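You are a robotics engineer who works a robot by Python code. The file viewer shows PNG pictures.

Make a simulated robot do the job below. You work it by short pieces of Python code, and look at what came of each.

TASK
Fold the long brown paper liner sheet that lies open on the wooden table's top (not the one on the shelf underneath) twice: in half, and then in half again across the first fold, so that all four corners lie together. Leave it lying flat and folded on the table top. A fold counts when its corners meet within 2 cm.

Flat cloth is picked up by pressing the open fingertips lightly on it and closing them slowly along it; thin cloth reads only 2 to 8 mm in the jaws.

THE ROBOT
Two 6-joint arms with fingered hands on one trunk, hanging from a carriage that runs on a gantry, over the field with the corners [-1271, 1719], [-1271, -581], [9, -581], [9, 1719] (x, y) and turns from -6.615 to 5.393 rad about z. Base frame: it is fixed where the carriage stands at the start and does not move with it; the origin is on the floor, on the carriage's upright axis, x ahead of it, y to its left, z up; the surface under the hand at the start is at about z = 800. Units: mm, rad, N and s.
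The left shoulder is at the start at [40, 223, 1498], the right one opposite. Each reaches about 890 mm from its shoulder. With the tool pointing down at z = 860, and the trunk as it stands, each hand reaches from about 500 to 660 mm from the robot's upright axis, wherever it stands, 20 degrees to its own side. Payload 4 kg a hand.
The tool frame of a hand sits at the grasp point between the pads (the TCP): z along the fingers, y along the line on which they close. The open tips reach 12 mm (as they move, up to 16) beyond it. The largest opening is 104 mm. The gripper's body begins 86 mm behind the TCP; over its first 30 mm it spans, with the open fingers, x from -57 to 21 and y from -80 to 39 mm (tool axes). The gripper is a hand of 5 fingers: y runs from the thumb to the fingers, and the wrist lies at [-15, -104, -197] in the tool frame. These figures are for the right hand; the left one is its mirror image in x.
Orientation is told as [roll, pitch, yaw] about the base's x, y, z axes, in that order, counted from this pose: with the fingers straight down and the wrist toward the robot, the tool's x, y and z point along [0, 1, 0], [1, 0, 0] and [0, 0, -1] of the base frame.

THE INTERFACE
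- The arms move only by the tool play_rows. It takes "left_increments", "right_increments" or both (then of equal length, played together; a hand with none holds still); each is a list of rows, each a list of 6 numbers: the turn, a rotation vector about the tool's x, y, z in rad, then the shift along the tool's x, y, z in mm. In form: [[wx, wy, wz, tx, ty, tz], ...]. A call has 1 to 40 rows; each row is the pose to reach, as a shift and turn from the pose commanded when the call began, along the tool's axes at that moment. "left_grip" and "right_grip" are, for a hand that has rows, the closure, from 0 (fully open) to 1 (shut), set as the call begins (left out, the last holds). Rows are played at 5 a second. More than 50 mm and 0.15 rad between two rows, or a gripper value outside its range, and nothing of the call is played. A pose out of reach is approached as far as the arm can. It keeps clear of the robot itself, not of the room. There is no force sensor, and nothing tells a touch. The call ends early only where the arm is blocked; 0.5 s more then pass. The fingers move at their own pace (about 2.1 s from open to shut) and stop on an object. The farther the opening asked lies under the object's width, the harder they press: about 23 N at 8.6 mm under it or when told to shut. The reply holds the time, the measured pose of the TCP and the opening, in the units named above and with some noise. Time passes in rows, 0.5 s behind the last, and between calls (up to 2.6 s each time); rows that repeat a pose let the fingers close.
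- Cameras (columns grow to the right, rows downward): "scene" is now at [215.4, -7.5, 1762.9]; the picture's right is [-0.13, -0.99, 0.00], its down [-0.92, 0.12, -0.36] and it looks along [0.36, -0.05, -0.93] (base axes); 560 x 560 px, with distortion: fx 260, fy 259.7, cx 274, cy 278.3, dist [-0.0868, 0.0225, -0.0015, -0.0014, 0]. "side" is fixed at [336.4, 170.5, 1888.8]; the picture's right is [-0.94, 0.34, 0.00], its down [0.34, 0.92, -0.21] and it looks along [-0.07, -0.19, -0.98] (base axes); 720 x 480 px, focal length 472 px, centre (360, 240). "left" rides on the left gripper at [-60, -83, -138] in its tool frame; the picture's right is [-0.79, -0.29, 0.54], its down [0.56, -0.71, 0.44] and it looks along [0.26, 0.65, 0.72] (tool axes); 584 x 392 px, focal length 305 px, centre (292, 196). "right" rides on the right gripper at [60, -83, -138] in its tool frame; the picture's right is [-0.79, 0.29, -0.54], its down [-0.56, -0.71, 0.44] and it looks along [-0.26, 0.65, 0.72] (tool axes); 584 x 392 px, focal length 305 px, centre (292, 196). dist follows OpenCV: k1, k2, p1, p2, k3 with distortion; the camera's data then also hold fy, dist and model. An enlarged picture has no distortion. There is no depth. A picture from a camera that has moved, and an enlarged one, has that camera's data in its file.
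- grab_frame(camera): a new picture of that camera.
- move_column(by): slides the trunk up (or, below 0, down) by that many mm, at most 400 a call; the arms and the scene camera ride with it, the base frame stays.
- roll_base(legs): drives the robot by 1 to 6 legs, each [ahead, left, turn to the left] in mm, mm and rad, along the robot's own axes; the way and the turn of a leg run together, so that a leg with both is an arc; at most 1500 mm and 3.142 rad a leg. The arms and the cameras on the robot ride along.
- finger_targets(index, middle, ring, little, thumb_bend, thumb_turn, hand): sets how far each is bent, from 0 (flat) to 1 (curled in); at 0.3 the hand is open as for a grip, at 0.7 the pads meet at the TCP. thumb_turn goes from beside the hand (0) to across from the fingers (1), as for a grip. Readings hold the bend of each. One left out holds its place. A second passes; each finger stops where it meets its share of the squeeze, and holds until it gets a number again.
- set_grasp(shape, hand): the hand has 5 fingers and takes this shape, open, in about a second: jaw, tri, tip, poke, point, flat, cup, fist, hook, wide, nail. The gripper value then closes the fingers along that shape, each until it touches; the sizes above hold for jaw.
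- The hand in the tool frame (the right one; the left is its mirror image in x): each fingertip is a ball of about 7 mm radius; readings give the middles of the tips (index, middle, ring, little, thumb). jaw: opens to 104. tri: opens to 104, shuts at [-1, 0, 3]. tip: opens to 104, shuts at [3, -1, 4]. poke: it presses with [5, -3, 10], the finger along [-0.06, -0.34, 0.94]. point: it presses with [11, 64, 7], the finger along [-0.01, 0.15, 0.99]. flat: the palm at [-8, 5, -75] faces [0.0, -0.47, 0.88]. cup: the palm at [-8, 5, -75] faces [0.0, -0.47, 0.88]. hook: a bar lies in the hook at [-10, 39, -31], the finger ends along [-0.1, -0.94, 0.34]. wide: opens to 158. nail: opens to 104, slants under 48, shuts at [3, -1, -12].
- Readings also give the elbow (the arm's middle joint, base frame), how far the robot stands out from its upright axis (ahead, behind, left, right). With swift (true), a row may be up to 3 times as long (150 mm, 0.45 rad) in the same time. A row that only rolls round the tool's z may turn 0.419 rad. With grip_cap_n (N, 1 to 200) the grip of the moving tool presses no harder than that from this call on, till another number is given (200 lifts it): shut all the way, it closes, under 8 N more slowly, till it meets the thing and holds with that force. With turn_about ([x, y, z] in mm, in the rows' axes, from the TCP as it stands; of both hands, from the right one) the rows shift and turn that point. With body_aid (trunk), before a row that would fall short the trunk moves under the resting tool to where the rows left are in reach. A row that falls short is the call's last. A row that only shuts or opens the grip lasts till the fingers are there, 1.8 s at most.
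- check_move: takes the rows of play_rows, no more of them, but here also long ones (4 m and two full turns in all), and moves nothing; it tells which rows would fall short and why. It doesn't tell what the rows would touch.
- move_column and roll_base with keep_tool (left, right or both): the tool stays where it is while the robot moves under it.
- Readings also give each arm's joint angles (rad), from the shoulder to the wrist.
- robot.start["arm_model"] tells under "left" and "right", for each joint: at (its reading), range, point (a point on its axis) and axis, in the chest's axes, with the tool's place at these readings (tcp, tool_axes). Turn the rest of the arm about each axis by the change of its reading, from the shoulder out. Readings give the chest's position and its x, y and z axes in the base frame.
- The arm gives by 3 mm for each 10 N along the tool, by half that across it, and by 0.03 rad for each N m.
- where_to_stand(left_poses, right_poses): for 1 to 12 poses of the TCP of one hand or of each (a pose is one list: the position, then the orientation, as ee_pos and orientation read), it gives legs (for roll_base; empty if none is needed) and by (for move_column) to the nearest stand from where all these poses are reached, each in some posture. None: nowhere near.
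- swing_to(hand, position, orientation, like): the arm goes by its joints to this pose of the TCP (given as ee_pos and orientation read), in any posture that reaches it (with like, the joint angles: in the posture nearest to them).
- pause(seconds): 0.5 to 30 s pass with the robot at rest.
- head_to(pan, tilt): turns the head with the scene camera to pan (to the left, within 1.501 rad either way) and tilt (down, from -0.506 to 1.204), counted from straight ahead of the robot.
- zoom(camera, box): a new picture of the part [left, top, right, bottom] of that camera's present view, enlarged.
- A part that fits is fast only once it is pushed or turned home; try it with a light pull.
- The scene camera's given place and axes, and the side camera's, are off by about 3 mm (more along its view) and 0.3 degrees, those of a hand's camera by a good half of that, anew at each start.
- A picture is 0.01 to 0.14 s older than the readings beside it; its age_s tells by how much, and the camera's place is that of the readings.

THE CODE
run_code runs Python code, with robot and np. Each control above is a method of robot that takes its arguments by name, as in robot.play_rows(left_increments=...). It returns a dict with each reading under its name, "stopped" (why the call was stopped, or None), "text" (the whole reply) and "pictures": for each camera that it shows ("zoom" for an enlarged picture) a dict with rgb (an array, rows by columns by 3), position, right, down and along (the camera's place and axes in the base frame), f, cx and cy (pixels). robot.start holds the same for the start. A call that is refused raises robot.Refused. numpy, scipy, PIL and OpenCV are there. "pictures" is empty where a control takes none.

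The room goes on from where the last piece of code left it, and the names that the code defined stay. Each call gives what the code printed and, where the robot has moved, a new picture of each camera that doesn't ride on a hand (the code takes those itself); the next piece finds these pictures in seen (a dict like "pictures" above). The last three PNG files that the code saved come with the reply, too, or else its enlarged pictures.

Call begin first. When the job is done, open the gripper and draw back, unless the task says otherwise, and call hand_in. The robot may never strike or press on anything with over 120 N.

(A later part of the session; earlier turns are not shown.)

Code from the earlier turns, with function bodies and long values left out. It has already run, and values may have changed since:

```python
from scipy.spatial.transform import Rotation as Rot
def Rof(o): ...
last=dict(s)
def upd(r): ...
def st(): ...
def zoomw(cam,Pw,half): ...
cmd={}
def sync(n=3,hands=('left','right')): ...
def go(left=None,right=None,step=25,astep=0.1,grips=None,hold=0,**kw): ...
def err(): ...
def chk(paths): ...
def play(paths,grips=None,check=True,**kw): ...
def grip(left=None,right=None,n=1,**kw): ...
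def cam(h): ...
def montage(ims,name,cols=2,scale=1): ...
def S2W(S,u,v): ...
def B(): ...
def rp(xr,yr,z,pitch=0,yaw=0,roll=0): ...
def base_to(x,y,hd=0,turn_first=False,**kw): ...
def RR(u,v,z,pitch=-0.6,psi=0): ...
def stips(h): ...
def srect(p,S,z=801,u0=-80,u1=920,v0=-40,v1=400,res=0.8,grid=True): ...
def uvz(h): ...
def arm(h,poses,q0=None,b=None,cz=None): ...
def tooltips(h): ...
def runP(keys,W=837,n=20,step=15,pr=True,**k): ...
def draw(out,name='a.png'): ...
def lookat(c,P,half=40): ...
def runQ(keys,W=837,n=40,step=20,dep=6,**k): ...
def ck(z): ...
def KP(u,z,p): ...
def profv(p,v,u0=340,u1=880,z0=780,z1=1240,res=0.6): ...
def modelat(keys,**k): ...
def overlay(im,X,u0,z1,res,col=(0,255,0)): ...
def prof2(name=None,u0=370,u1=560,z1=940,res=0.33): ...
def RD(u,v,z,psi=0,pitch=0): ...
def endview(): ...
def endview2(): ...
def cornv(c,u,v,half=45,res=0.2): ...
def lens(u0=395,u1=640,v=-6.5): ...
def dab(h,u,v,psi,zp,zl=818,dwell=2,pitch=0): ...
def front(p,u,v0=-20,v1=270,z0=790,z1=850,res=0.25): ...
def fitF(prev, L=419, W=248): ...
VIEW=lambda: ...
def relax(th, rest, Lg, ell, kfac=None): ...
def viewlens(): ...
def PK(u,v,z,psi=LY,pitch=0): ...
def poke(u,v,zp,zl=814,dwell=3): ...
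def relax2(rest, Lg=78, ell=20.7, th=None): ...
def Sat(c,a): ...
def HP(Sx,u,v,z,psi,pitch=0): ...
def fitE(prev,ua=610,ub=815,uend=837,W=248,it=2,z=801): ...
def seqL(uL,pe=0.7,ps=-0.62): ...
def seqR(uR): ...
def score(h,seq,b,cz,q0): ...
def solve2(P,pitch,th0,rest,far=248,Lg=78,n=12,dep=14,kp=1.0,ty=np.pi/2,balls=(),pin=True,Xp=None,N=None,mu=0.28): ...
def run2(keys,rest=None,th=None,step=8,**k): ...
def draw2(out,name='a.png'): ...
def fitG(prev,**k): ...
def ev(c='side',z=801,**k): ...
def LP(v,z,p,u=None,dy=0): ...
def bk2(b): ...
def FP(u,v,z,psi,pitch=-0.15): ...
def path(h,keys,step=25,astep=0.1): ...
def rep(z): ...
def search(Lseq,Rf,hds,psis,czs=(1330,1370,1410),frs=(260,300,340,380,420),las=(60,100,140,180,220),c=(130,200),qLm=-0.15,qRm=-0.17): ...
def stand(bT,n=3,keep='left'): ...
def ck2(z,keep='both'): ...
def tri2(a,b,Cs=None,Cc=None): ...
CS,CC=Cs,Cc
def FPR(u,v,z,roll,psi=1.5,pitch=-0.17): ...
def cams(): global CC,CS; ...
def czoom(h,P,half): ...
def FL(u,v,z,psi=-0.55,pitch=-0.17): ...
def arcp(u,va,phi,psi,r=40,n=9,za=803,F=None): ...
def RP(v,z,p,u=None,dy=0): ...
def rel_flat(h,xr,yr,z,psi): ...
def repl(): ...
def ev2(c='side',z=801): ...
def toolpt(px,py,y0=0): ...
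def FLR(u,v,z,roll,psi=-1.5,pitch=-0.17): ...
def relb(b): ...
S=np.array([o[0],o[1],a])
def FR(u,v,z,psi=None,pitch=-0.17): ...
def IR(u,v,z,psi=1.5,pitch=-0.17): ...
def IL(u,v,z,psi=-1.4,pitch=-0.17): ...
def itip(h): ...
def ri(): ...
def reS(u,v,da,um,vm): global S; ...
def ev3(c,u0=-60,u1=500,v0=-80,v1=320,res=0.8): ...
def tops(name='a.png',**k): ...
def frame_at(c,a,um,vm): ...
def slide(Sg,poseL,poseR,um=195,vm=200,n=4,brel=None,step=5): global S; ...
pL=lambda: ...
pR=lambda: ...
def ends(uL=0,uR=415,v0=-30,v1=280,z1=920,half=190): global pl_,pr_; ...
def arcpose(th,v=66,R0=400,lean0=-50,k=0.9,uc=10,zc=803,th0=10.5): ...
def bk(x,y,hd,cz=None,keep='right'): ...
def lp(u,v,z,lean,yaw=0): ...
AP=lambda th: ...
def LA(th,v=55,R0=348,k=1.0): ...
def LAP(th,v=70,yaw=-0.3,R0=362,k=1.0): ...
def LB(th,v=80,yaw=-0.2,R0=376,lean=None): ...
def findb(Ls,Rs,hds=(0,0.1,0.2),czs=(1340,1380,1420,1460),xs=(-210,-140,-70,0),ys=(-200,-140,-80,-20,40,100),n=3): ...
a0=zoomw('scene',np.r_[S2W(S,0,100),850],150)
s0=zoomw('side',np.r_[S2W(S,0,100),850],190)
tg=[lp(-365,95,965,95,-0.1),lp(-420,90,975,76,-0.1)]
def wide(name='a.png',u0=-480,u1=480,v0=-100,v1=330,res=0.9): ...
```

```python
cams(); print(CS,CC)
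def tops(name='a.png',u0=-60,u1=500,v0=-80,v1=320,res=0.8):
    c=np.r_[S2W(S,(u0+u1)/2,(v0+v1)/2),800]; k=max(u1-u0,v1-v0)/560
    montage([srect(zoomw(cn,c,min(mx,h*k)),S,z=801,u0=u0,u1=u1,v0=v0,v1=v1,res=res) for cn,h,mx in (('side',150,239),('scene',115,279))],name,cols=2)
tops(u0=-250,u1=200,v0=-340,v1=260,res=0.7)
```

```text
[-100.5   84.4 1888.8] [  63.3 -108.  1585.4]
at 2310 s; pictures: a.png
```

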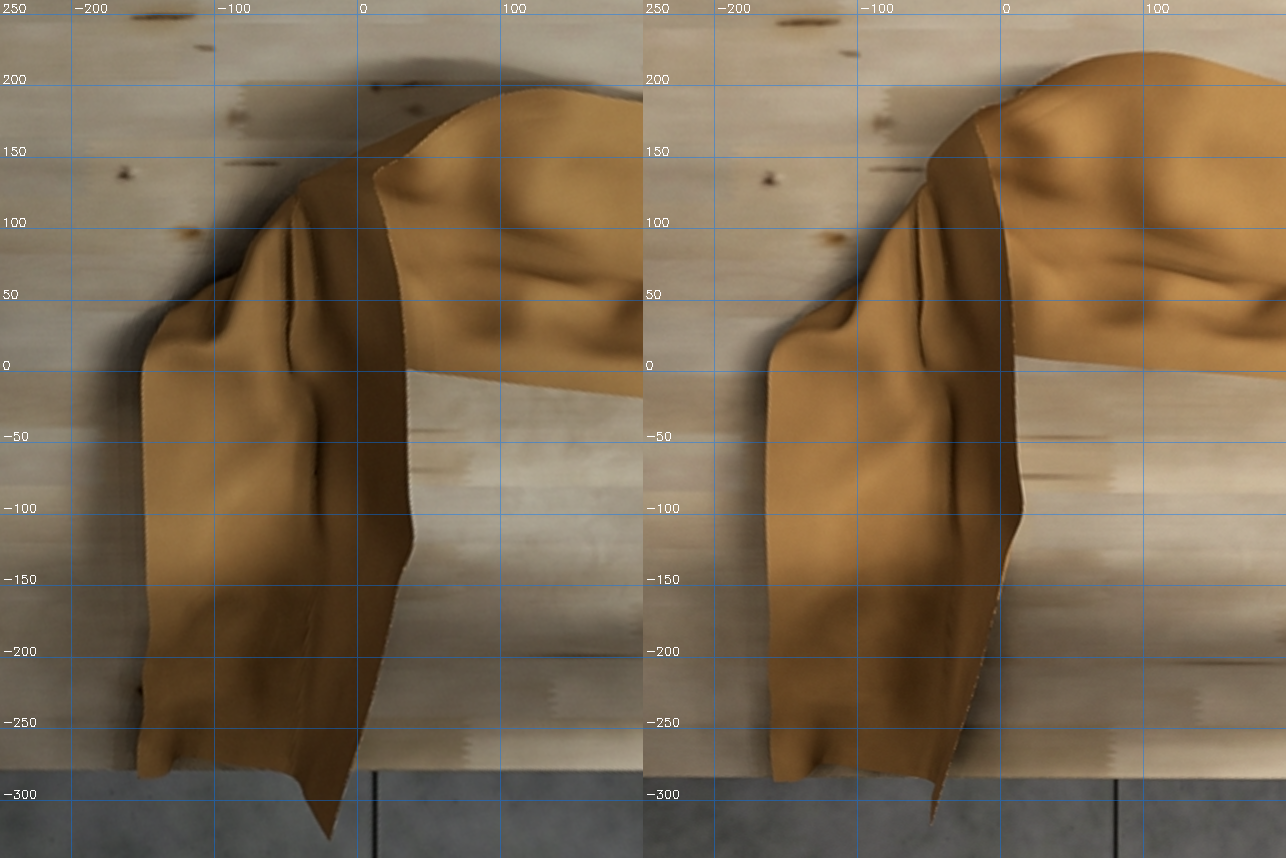

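```python
go(left=lp(-300,80,1030,60,-0.1),step=20)
go(right=FR(320,125,850,1.3),step=8)
go(right=FR(235,150,850,1.35),step=15)
go(right=FR(235,150,797,1.35),step=5)
Lst=RR(16,-40,900,-0.25,1.57)
Lseq=[RR(16,-40,980,-0.25,1.57),Lst,RR(-20,-10,980,-0.2,1.3)]
qLn=np.array([0.1,0.1,0,1.8,0,-1.3,1.5]); best=[]
for hd in (-0.3,-0.15,0,0.15):
    for cz in (1380,1430,1480):
        for bx_ in (-260,-200,-140):
            for by_ in (-300,-250,-200,-150,-100):
                sr=score('right',[cmd['right'],cmd['right']],(bx_,by_,hd),cz,last['right_joint angles'])
                if sr[0]>0.01: continue
                sl=score('left',Lseq,(bx_,by_,hd),cz,qLn)
                if sl[0]>0.01: continue
                m=min(sr[3]+0.12,sr[1]-0.15,(sr[4]-0.55)/2,sr[2],sl[3]+0.12,sl[1]-0.15,(sl[4]-0.55)/2,sl[2])
                best.append((round(float(m),2),hd,cz,bx_,int(by_),np.round(sl,2).tolist(),np.round(sr,2).tolist()))
best.sort(key=lambda t:-t[0]); [print(x) for x in best[:5]]
tops(u0=-250,u1=400,v0=-340,v1=260,res=0.9)
```

```text
(-0.17, 0, 1380, -140, -300, [0.0, 0.41, 0.19, -0.21, 1.71, 1034.8, -1.56], [0.0, 0.18, 0.11, -0.29, 0.74, 1104.45, -1.04])
(-0.19, -0.15, 1380, -140, -250, [0.0, 0.39, 0.17, -0.23, 1.78, 1036.27, -1.65], [0.0, 0.02, 0.1, -0.31, 0.34, 1152.25, -0.97])
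(-0.21, 0.15, 1430, -140, -300, [0.0, 0.43, 0.07, -0.33, 1.44, 1092.01, -1.34], [0.0, 0.11, 0.25, -0.15, 0.59, 1148.04, -0.9])
(-0.22, 0.15, 1380, -200, -300, [0.0, 0.45, 0.06, -0.34, 1.4, 1054.68, -1.44], [0.0, 0.03, 0.27, -0.13, 0.39, 1145.66, -0.91])
(-0.26, 0.15, 1380, -140, -300, [0.0, 0.43, 0.02, -0.38, 1.6, 1045.43, -1.42], [0.0, 0.29, 0.22, -0.18, 1.01, 1072.96, -1.1])
at 2322 s; pictures: scene, side, a.png
```

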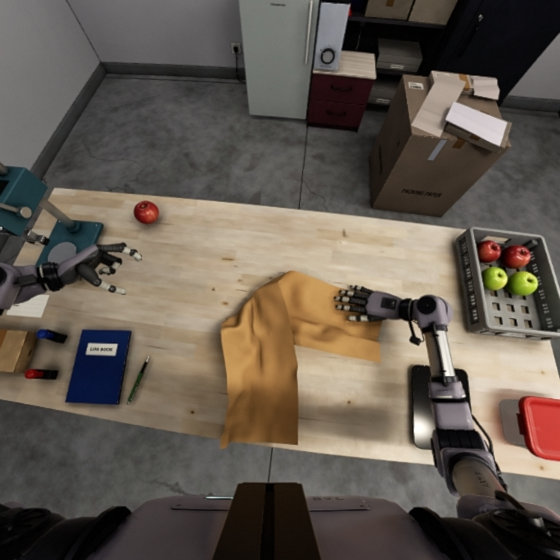

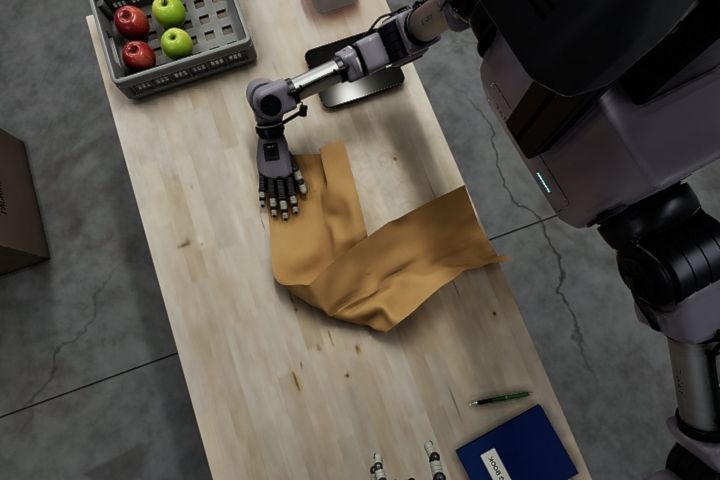

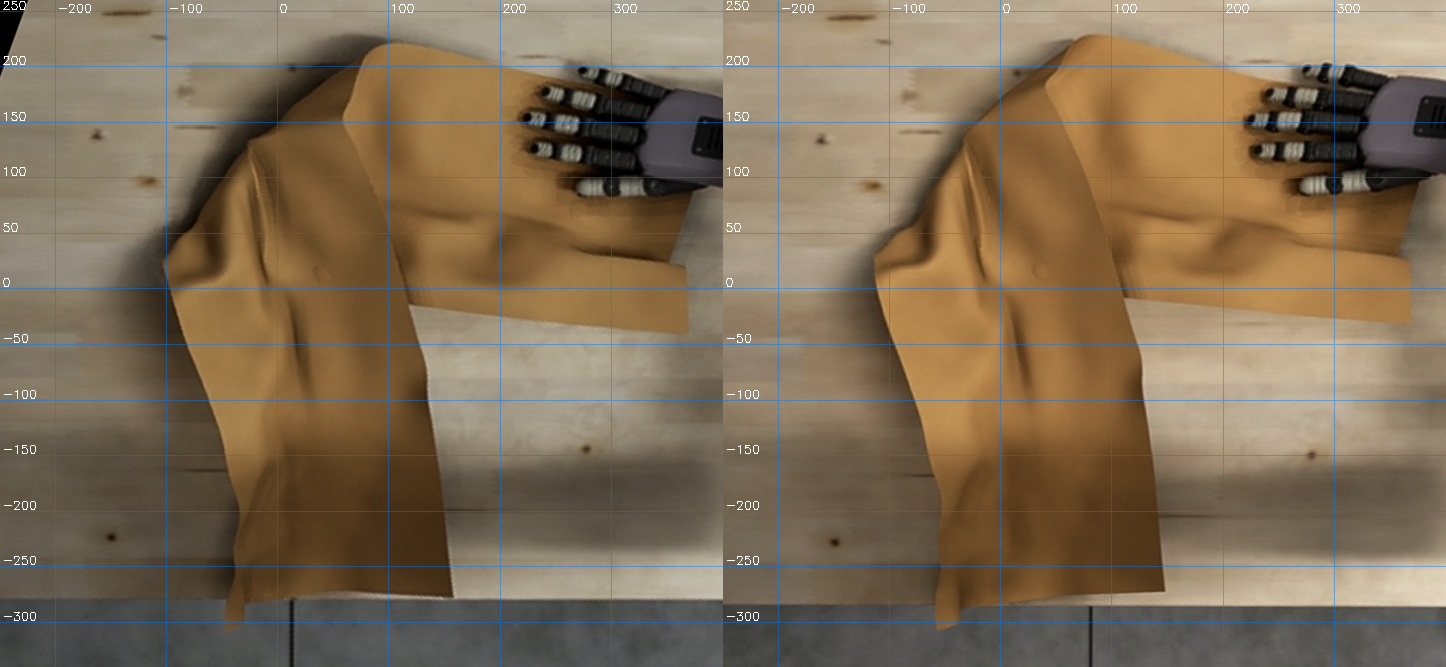

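```python
go(right=FR(235,150,850,1.35),step=6)
go(right=FR(300,150,930,1.2),step=20)
upd(robot.move_column(by=120.)); sync()
Rp=rel_flat('right',470,-200,1030,0.7); Lp=rp(480,340,1060,0,0.3)
print(chk({'right':path('right',[Rp])}),chk({'left':path('left',[Lp])}))
go(right=Rp,left=Lp,step=25)
grip(left=0.6,n=2)
base_to(-260,-420,-0.4); print(B(),uvz('left'),uvz('right'))
cams(); print(CS,CC)
tops(u0=-200,u1=400,v0=-340,v1=260,res=0.85)
```

```text
[] []
[-254.7, -416.9, -0.382] [ 347.6   65.  1060.2] [ 866.2 -244.1  996.3]
[-100.5   84.4 1888.8] [ 563.  -306.4 1705. ]
at 2340 s; pictures: scene, side, a.png
```

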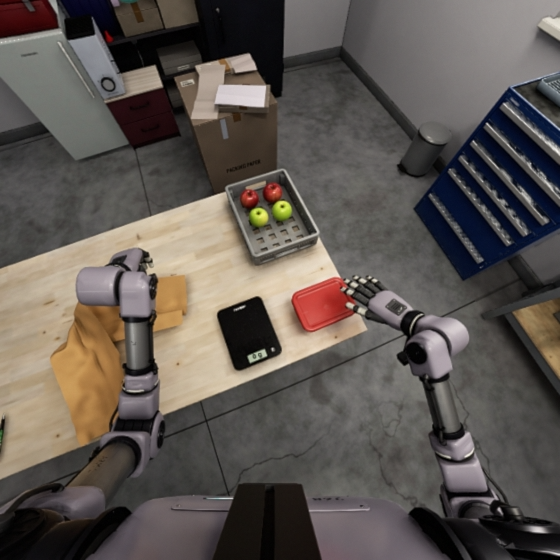

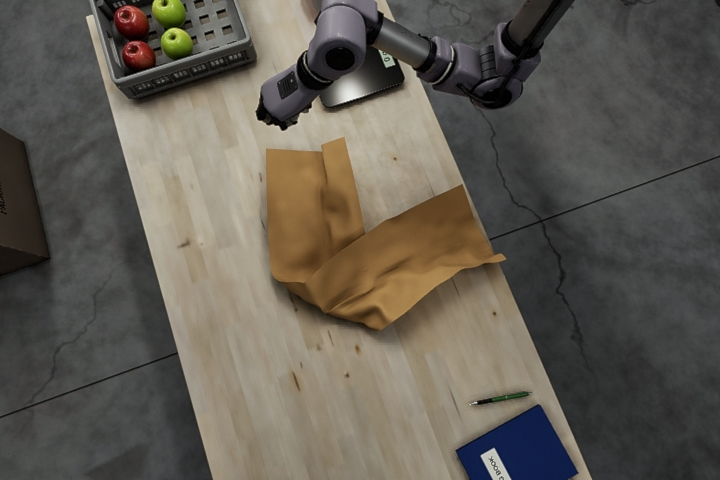

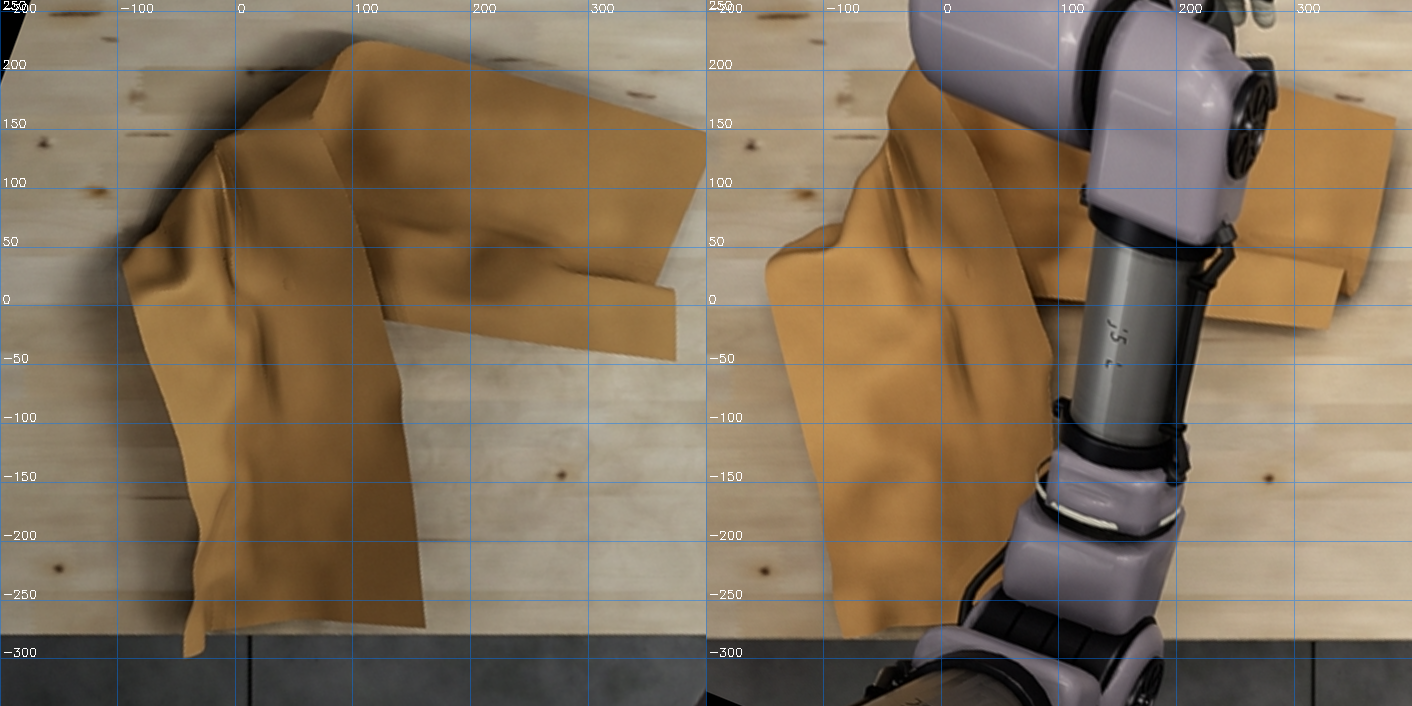

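```python
print(tri2((141,-68),(95,-42)))
Lg=RR(110,-55,856,-0.65,1.7)
P,R=Lg; ur=np.r_[S2W(S,1,0.13)-S2W(S,0,0),0]
seqL=[(P+ur*60+np.array([0,0,90]),R),(P+ur*50+np.array([0,0,12]),R),Lg]
print(arm('left',seqL).round(2))
print(chk({'left':path('left',seqL)}))
```

```text
[127.1 -59.7 862.5   0.8]
[[ 0.    0.42  0.07  0.06  0.07  0.    1.23 -1.07 -1.94  2.  ]
 [ 0.    0.31  0.21  0.13  0.06  0.    0.88 -1.01 -1.79  2.25]
 [ 0.    0.3   0.28  0.09  0.14  0.    0.87 -0.94 -1.73  2.27]]
[]
at 2340 s; pictures: scene, side
```

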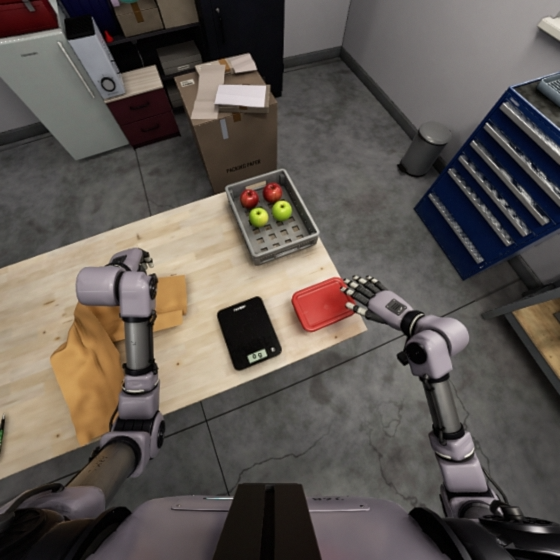

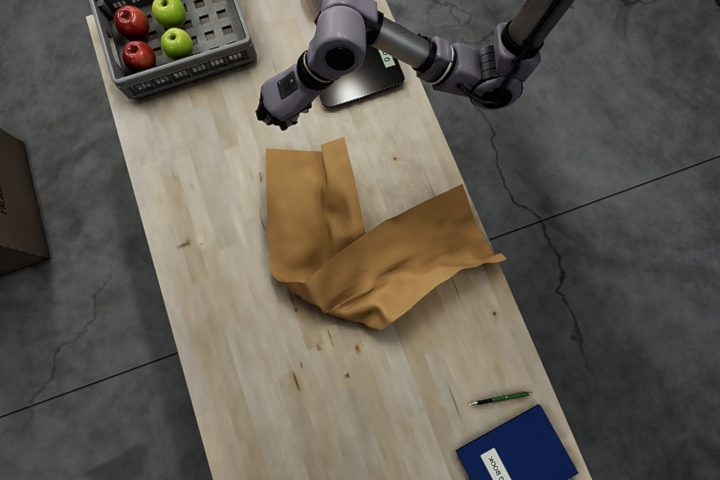

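```python
play({'left':path('left',seqL[:1],step=25)})
play({'left':path('left',seqL[1:2],step=10)})
p0=cam('left')
go(left=Lg,step=5)
p1=cam('left')
grip(left=1.0,n=8,grip_cap_n=7)
p2=cam('left')
go(left=RR(80,-50,920,-0.35,1.65),step=8,astep=0.05)
montage([p0,p1,p2,cam('left')],'b.png',cols=2)
tops(u0=-250,u1=400,v0=-340,v1=260,res=0.9)
```

```text
at 2355 s; pictures: scene, side, b.png, a.png
```

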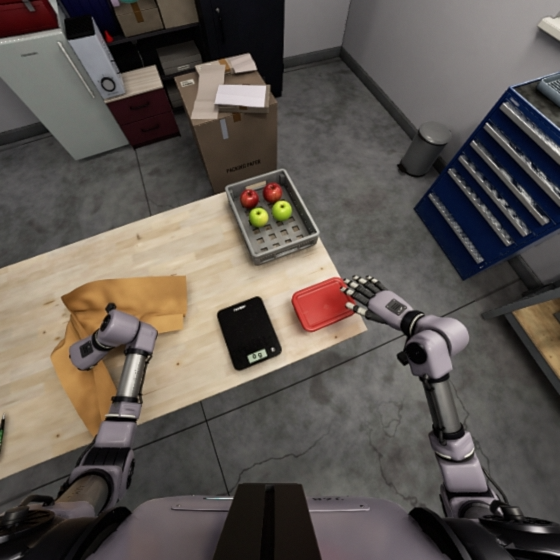

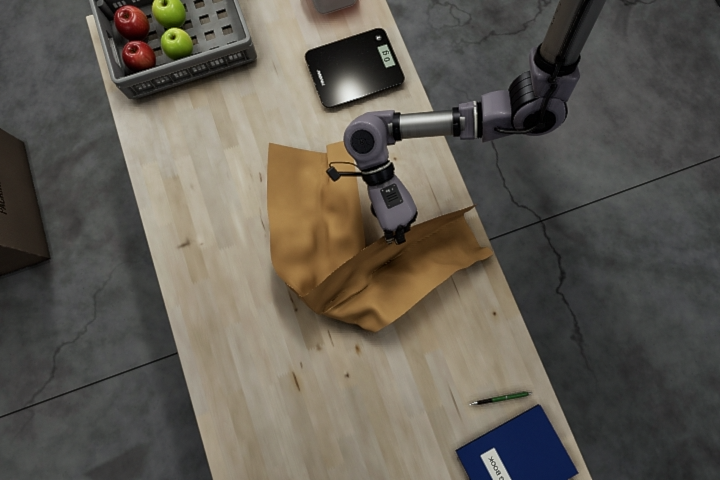

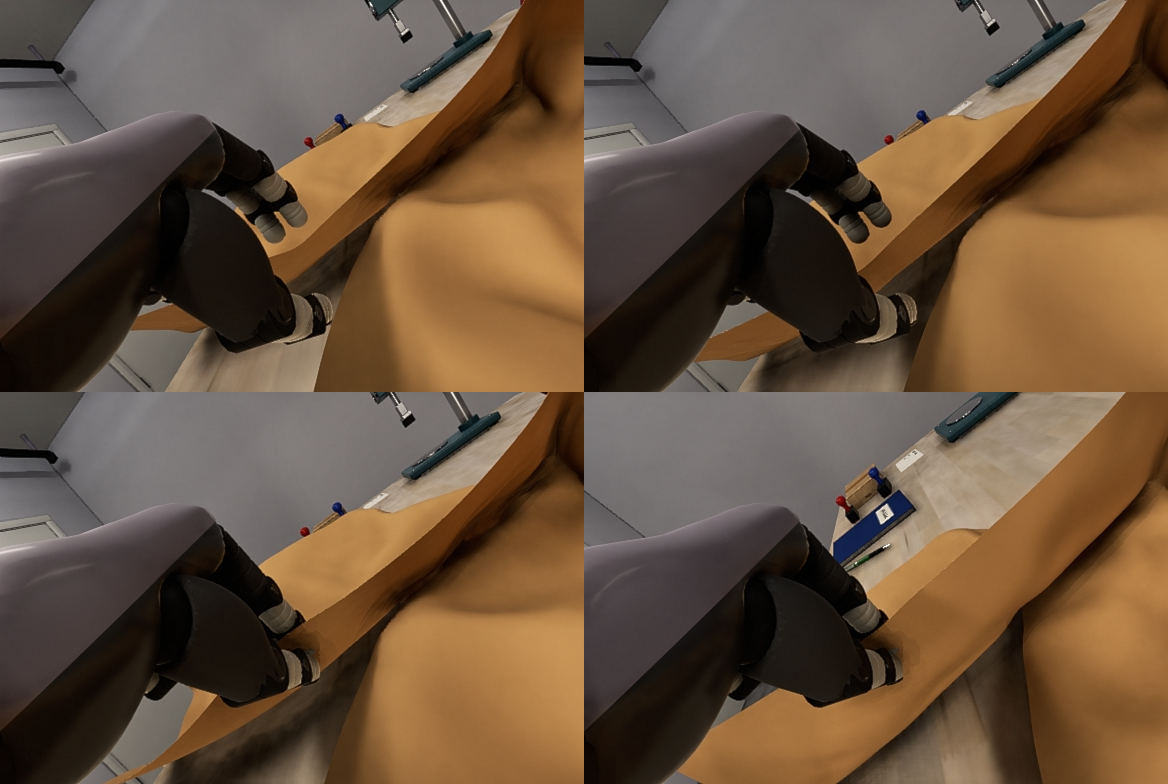

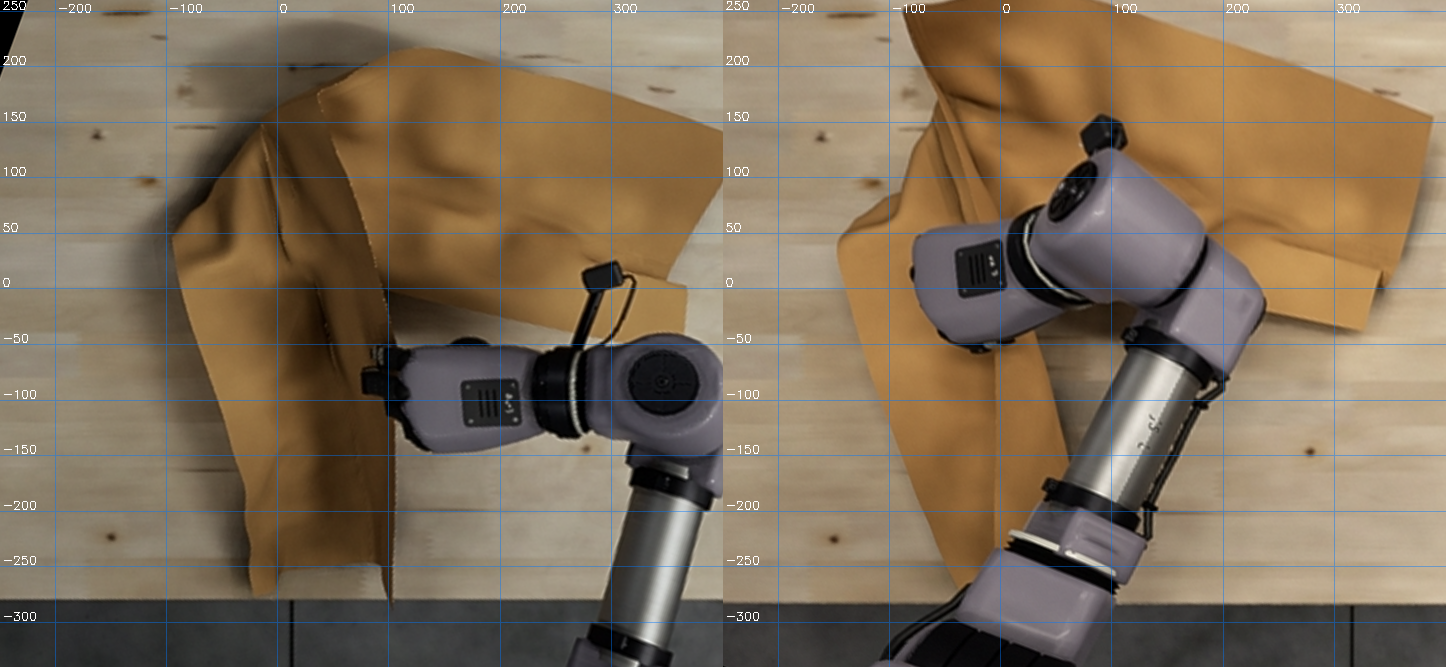

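```python
play({'left':path('left',[RR(30,-40,970,-0.1,1.5),RR(-20,-10,1010,0.1,1.3)],step=10,astep=0.05)})
st()
b_=findb([RR(-20,-10,1010,0.1,1.3),RR(-90,60,1020,0.25,0.8)],[FR(300,125,880,1.25),FR(300,125,798,1.25)],hds=(-0.1,0,0.1),czs=(1380,1420,1460),xs=(-260,-200,-140),ys=(-300,-250,-200,-150,-100))
tops(u0=-300,u1=450,v0=-340,v1=300,res=1.0)
```

```text
Traceback (most recent call last):
  File "code321", line 1, in <module>
    play({'left':path('left',[RR(30,-40,970,-0.1,1.5),RR(-20,-10,1010,0.1,1.3)],step=10,astep=0.05)})
    ~~~~^^^^^^^^^^^^^^^^^^^^^^^^^^^^^^^^^^^^^^^^^^^^^^^^^^^^^^^^^^^^^^^^^^^^^^^^^^^^^^^^^^^^^^^^^^^^^
  File "code9", line 12, in play
    if bad: raise RuntimeError('would fall short: %s'%bad)
            ^^^^^^^^^^^^^^^^^^^^^^^^^^^^^^^^^^^^^^^^^^^^^^
RuntimeError: would fall short: [('left hand would fall short', "row 13, 14, 15, 16 (row 13: the arm can't take that pose from this posture; short by 5.0 mm and 0.017 rad; the last pose is in reach with the trunk moved by 50.0 mm; with body_aid the robot looks for a place from which the rows are in reach)")]
at 2355 s; pictures: scene, side
```

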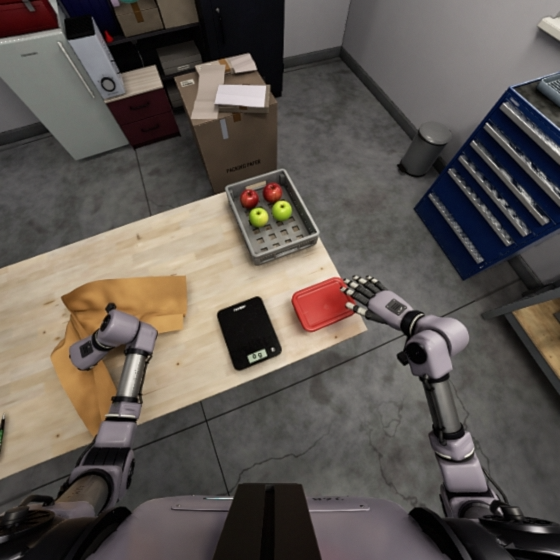

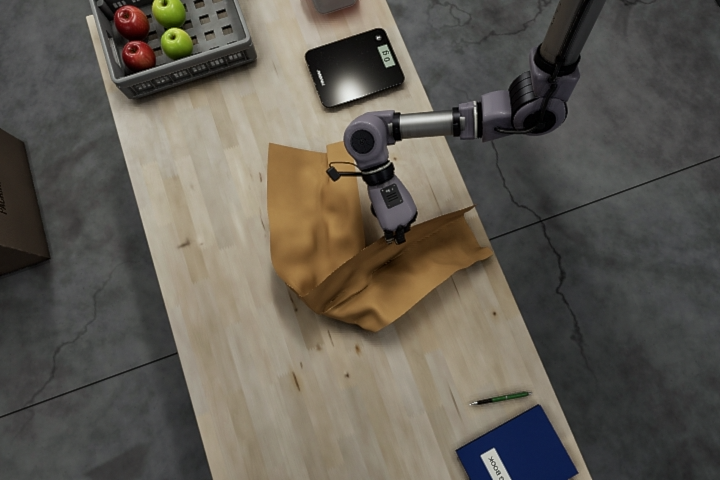

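```python
play({'left':path('left',[RR(30,-40,965,-0.1,1.5)],step=10,astep=0.05)})
b_=findb([cmd['left'],RR(-20,-10,1000,0.1,1.3),RR(-90,60,1010,0.25,0.8)],[FR(310,125,880,1.2),FR(310,125,798,1.2)],hds=(-0.1,0,0.1),czs=(1400,1440,1480),xs=(-260,-200,-140,-80),ys=(-340,-300,-260,-220,-180),n=5)
tops(u0=-300,u1=450,v0=-340,v1=300,res=1.0)
```

```text
(-0.09, 0.1, 1400, -200, -340, [0.0, 0.41, 0.24, -0.15, 1.44, 1066.91, -1.62], [0.0, 0.22, 0.19, -0.21, 0.85, 1088.5, -0.95])
(-0.1, 0.1, 1480, -140, -340, [0.0, 0.43, 0.27, -0.13, 1.53, 1135.35, -1.45], [0.0, 0.05, 0.19, -0.21, 0.47, 1154.87, -0.72])
(-0.12, 0.1, 1480, -140, -300, [0.0, 0.44, 0.16, -0.24, 1.59, 1136.22, -1.43], [0.0, 0.11, 0.27, -0.13, 0.61, 1148.35, -0.81])
(-0.14, 0.1, 1480, -80, -300, [0.0, 0.38, 0.14, -0.26, 1.8, 1135.63, -1.38], [0.0, 0.26, 0.23, -0.17, 1.0, 1140.1, -0.89])
(-0.15, 0.1, 1400, -200, -300, [0.0, 0.43, 0.13, -0.27, 1.51, 1071.48, -1.59], [0.0, 0.24, 0.27, -0.13, 0.91, 1081.25, -1.0])
at 2358 s; pictures: scene, side, a.png
```

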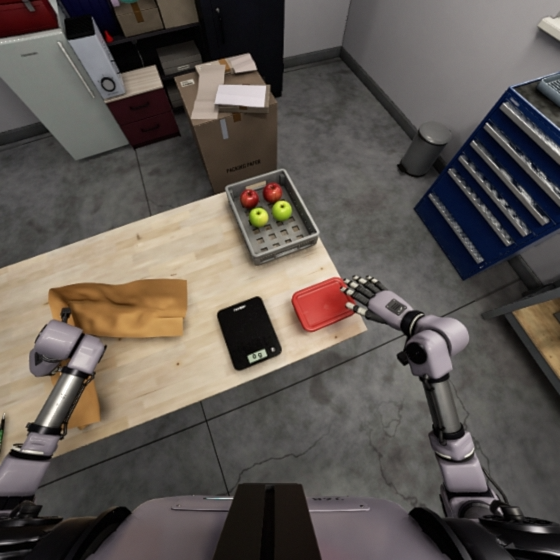

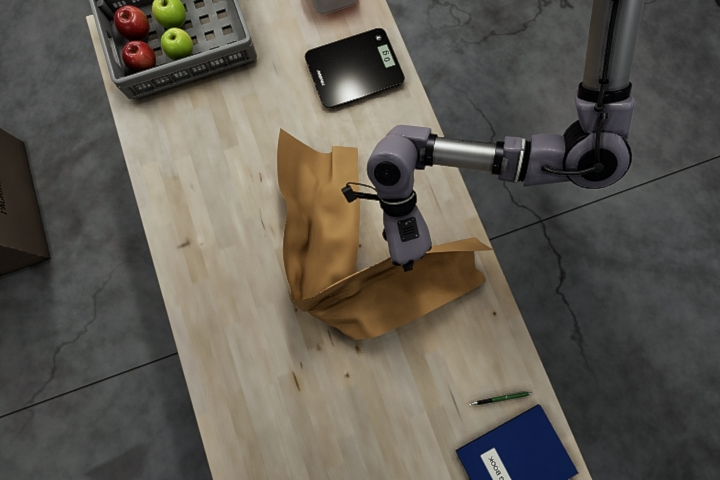

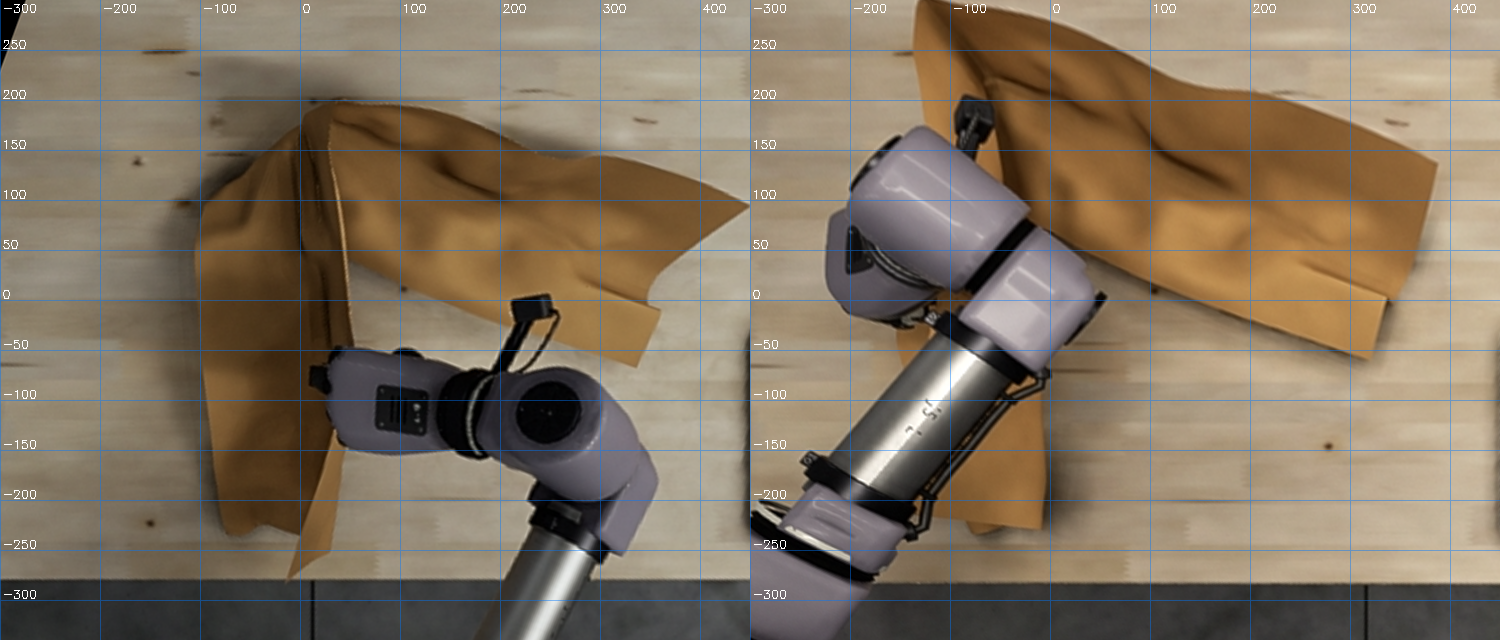

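```python
play({'left':path('left',[RR(-30,-30,960,0.0,1.3)],step=10,astep=0.05)})
b_=findb([cmd['left'],RR(-100,50,1000,0.25,0.8)],[FR(290,80,930,1.2),FR(290,80,798,1.2)],hds=(0,0.1),czs=(1400,1440),xs=(-260,-200,-140),ys=(-300,-260,-220,-180),n=3)
_,hd,cz,bx_,by_=b_[:5]
bk(bx_,by_,hd,cz,keep='left')
print(stips('right')[1])
tops(u0=-300,u1=450,v0=-340,v1=300,res=1.0)
```

```text
(-0.02, 0.1, 1440, -200, -260, [0.0, 0.46, 0.26, -0.14, 1.49, 1103.45, -1.48], [0.0, 0.24, 0.29, -0.12, 0.93, 1105.36, -0.96])
(-0.03, 0, 1440, -200, -220, [0.0, 0.44, 0.25, -0.15, 1.64, 1100.29, -1.53], [0.0, 0.18, 0.29, -0.12, 0.79, 1110.62, -1.0])
(-0.03, 0.1, 1400, -260, -260, [0.0, 0.41, 0.26, -0.15, 1.29, 1081.42, -1.55], [0.0, 0.2, 0.31, -0.09, 0.83, 1083.07, -1.0])
[-203.9, -268.4, 0.103] None [550.8 -45.  997.7] [-25.3 -26.4 961.4]
[485.0, 33.0, 1034.0]
at 2371 s; pictures: scene, side, a.png
```

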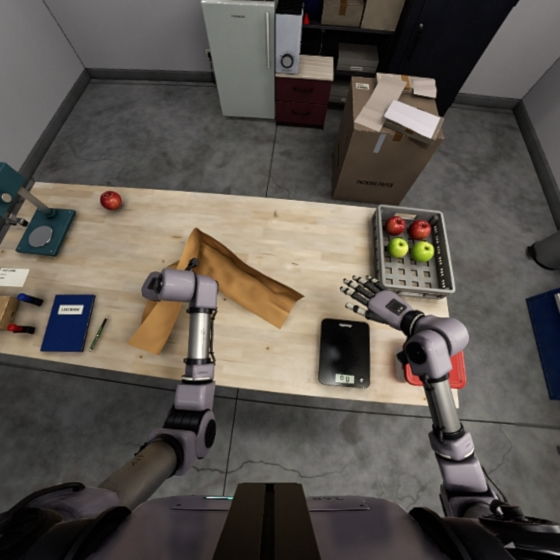

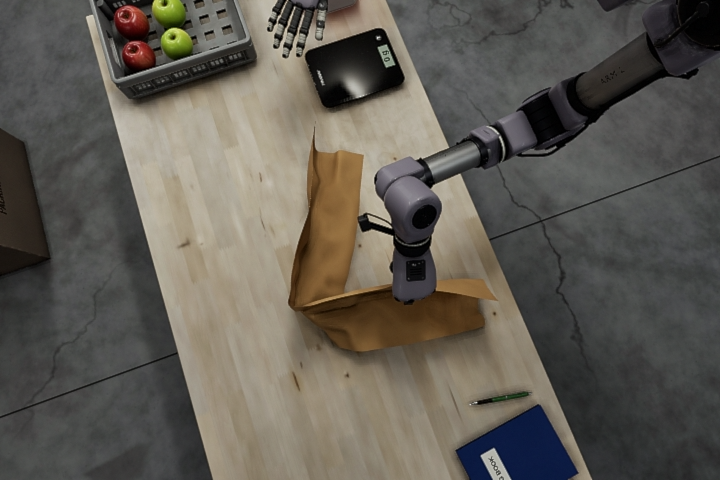

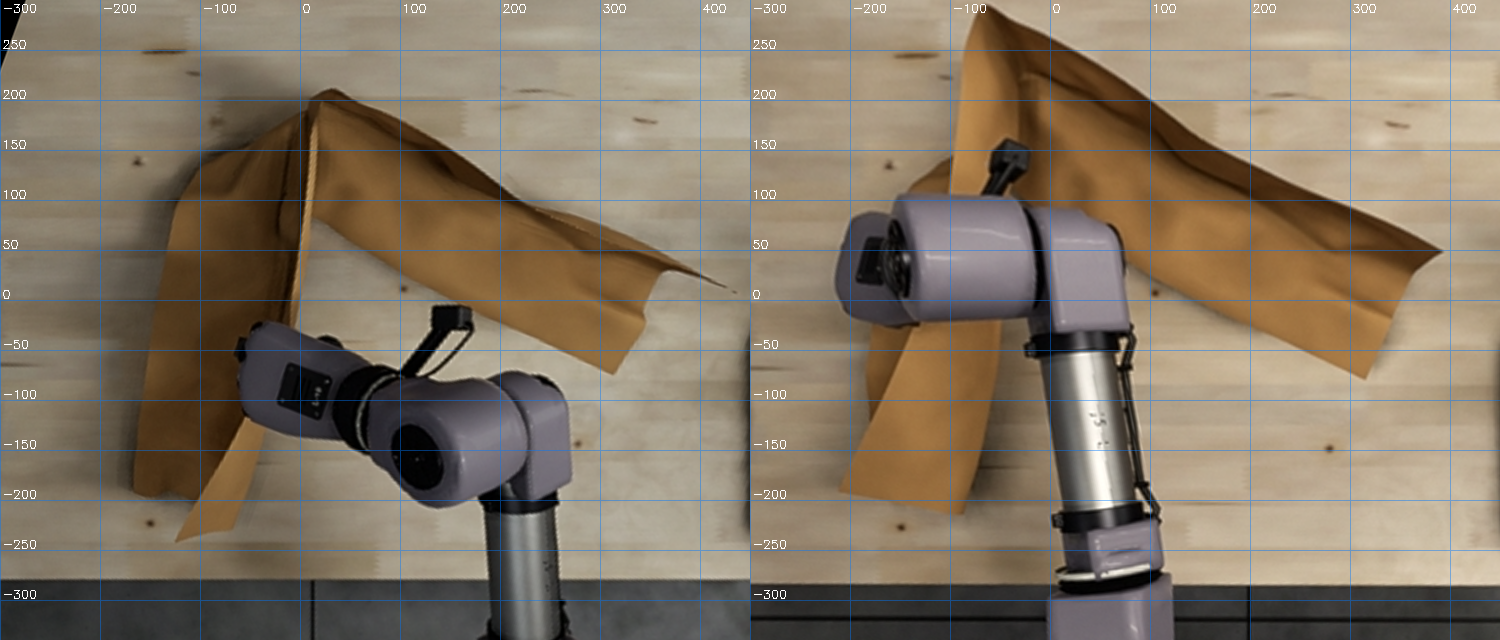

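```python
upd(robot.set_grasp(shape='tri',hand='right')); sync(hands=('right',)); grip(right=0.5,n=2)
play({'left':path('left',[RR(-110,-10,965,0.05,0.95)],step=10,astep=0.05)})
go(right=RR(420,30,1040,0,-0.2),step=25)
cams(); print(CS,CC); st()
tops(u0=-350,u1=450,v0=-300,v1=300,res=1.0)
```

```text
Traceback (most recent call last):
  File "code324", line 3, in <module>
    go(right=RR(420,30,1040,0,-0.2),step=25)
    ~~^^^^^^^^^^^^^^^^^^^^^^^^^^^^^^^^^^^^^^
  File "code7", line 39, in go
    return play({h:interp(cmd[h],t,n)+[t]*hold for h,t in T.items()},grips,**kw)
  File "code9", line 12, in play
    if bad: raise RuntimeError('would fall short: %s'%bad)
            ^^^^^^^^^^^^^^^^^^^^^^^^^^^^^^^^^^^^^^^^^^^^^^
RuntimeError: would fall short: [('right hand would fall short', "row 6, 7, 8, 9, 10, 11 (row 6: the arm would meet the robot's body; short by 12.0 mm and 0.087 rad; another posture of the arm reaches the last pose; with body_aid the robot looks for a place from which the rows are in reach)")]
at 2379 s; pictures: scene, side
```

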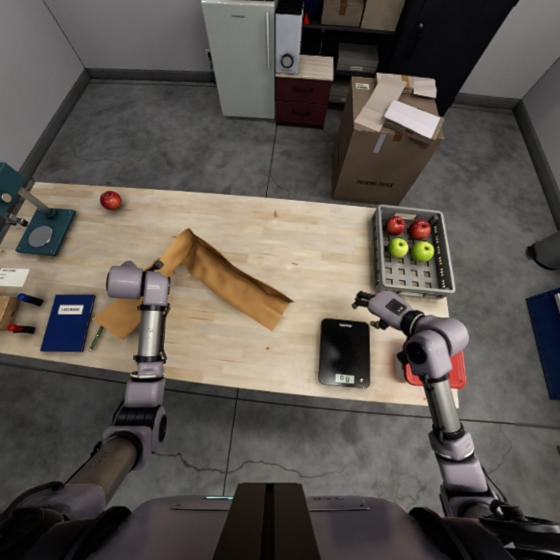

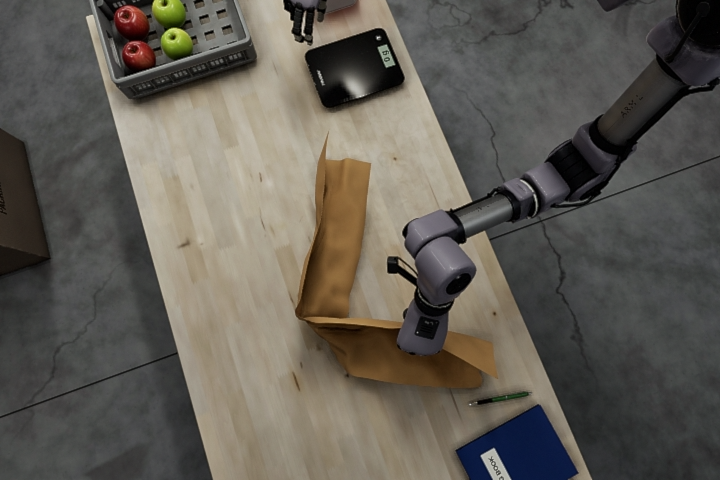

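```python
play({'left':path('left',[RR(-90,40,965,0.05,0.95)],step=10,astep=0.05)})
bk(-270,-90,0.0,1460,keep='left')
cams(); print(CS,CC); st()
tops(u0=-350,u1=450,v0=-300,v1=320,res=1.0)
```

```text
col None 1455.9 [-85.4  41.1 965.6] [ 421.5 -136.4 1016.3]
[-270.9, -93.4, 0.004] None [ 421.5 -136.4 1016.3] [-85.4  41.1 965.6]
[-100.5   84.4 1888.8] [ 163.4 -307.9 1721.3]
left [293.1, 155.4, 965.6] [0.001, 0.047, 0.946] w 0.1 q [0.358, -0.208, 0.0, 1.253, -0.712, -1.307, 1.066]
right [115.7, -351.5, 1016.4] [0.002, -0.171, 0.697] w 52.5 q [-0.311, 0.456, 0.0, 2.225, 0.787, -1.105, -0.449]
base [-270.9, -93.4, 0.004] chest [-271.3, -94.0, 1455.9] t 2392.0
at 2392 s; pictures: scene, side, a.png
```

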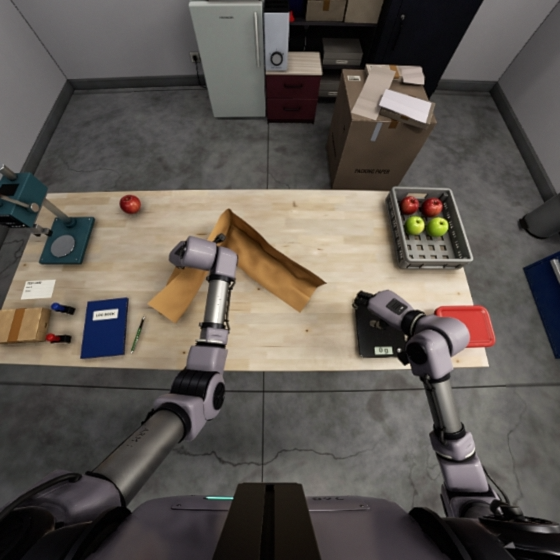

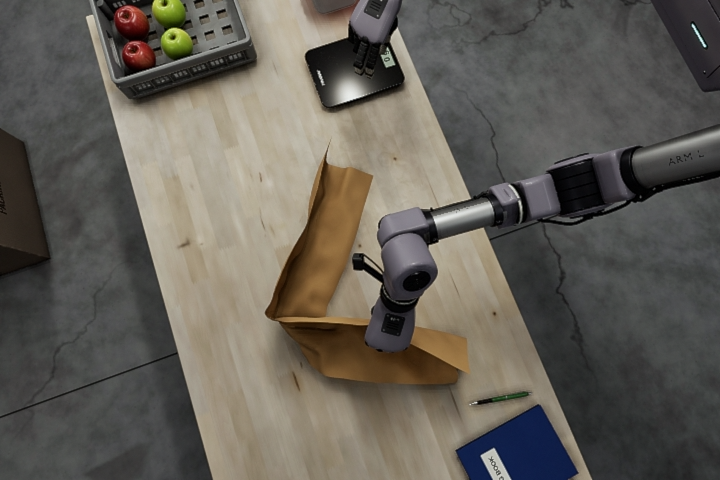

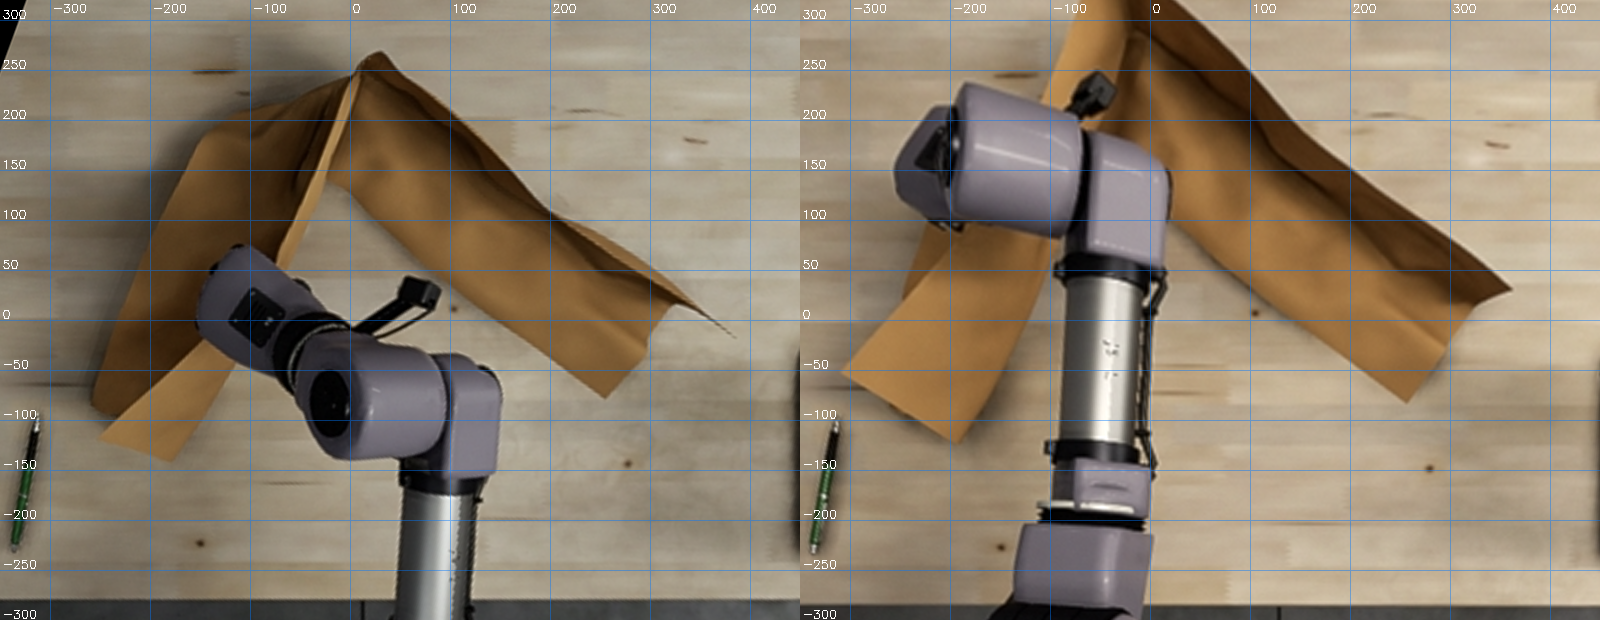

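```python
print(tri2((387,-17),(362,31)))
def pp(u,v,z,pitch=0,yaw=0,lean=0):
    R=Rot.from_euler('z',S[2]+yaw).as_matrix()@Rof([0,pitch,0])@Rot.from_rotvec([0,lean,0]).as_matrix()
    return np.r_[S2W(S,u,v),z],R
P,R=pp(281,33,897,0,-0.57,0.45); print(np.round(R[:,2],2))
Rg=(P,R); Rseq=[(P-R[:,2]*90,R),Rg]
qRn=np.array([0.1,0.1,0,1.8,0.5,-1.2,0.5]); best=[]
for hd in (-0.35,-0.2,-0.05):
    for cz in (1400,1456):
        for bx_ in (-300,-250,-200):
            for by_ in (-100,-60,-20,20,60,100):
                sr=score('right',Rseq,(bx_,by_,hd),cz,qRn)
                if sr[0]>0.01: continue
                sl=score('left',[cmd['left']]*2,(bx_,by_,hd),cz,last['left_joint angles'])
                if sl[0]>0.01: continue
                m=min(sr[3]+0.12,sr[1]-0.15,(sr[4]-0.55)/2,sr[2],sl[3]+0.12,sl[1]-0.15,(sl[4]-0.55)/2,sl[2])
                best.append((round(float(m),2),hd,cz,bx_,int(by_),np.round(sl,2).tolist(),np.round(sr,2).tolist()))
best.sort(key=lambda t:-t[0]); [print(x) for x in best[:5]]
```

```text
[339.8  -7.4 905.5   0.8]
[ 0.23  0.37 -0.9 ]
(-0.11, -0.35, 1456, -300, 100, [0.0, 0.42, 0.17, -0.23, 1.23, 1153.16, -1.49], [0.0, 0.26, 0.2, -0.2, 0.79, 1160.77, -0.58])
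(-0.11, -0.2, 1456, -300, 20, [0.0, 0.42, 0.18, -0.22, 1.22, 1154.45, -1.4], [0.0, 0.29, 0.17, -0.23, 1.04, 1139.54, -0.64])
(-0.13, -0.35, 1400, -300, 100, [0.0, 0.46, 0.15, -0.25, 1.37, 1102.79, -1.61], [0.0, 0.37, 0.17, -0.23, 1.06, 1108.08, -0.8])
(-0.14, -0.2, 1400, -300, 20, [0.0, 0.46, 0.16, -0.25, 1.36, 1104.11, -1.53], [0.0, 0.37, 0.14, -0.26, 1.27, 1088.31, -0.83])
(-0.14, -0.05, 1456, -300, -60, [0.0, 0.4, 0.19, -0.21, 1.15, 1161.46, -1.31], [0.0, 0.27, 0.14, -0.26, 1.16, 1132.13, -0.65])
at 2392 s; pictures: none, as the robot has not moved
```

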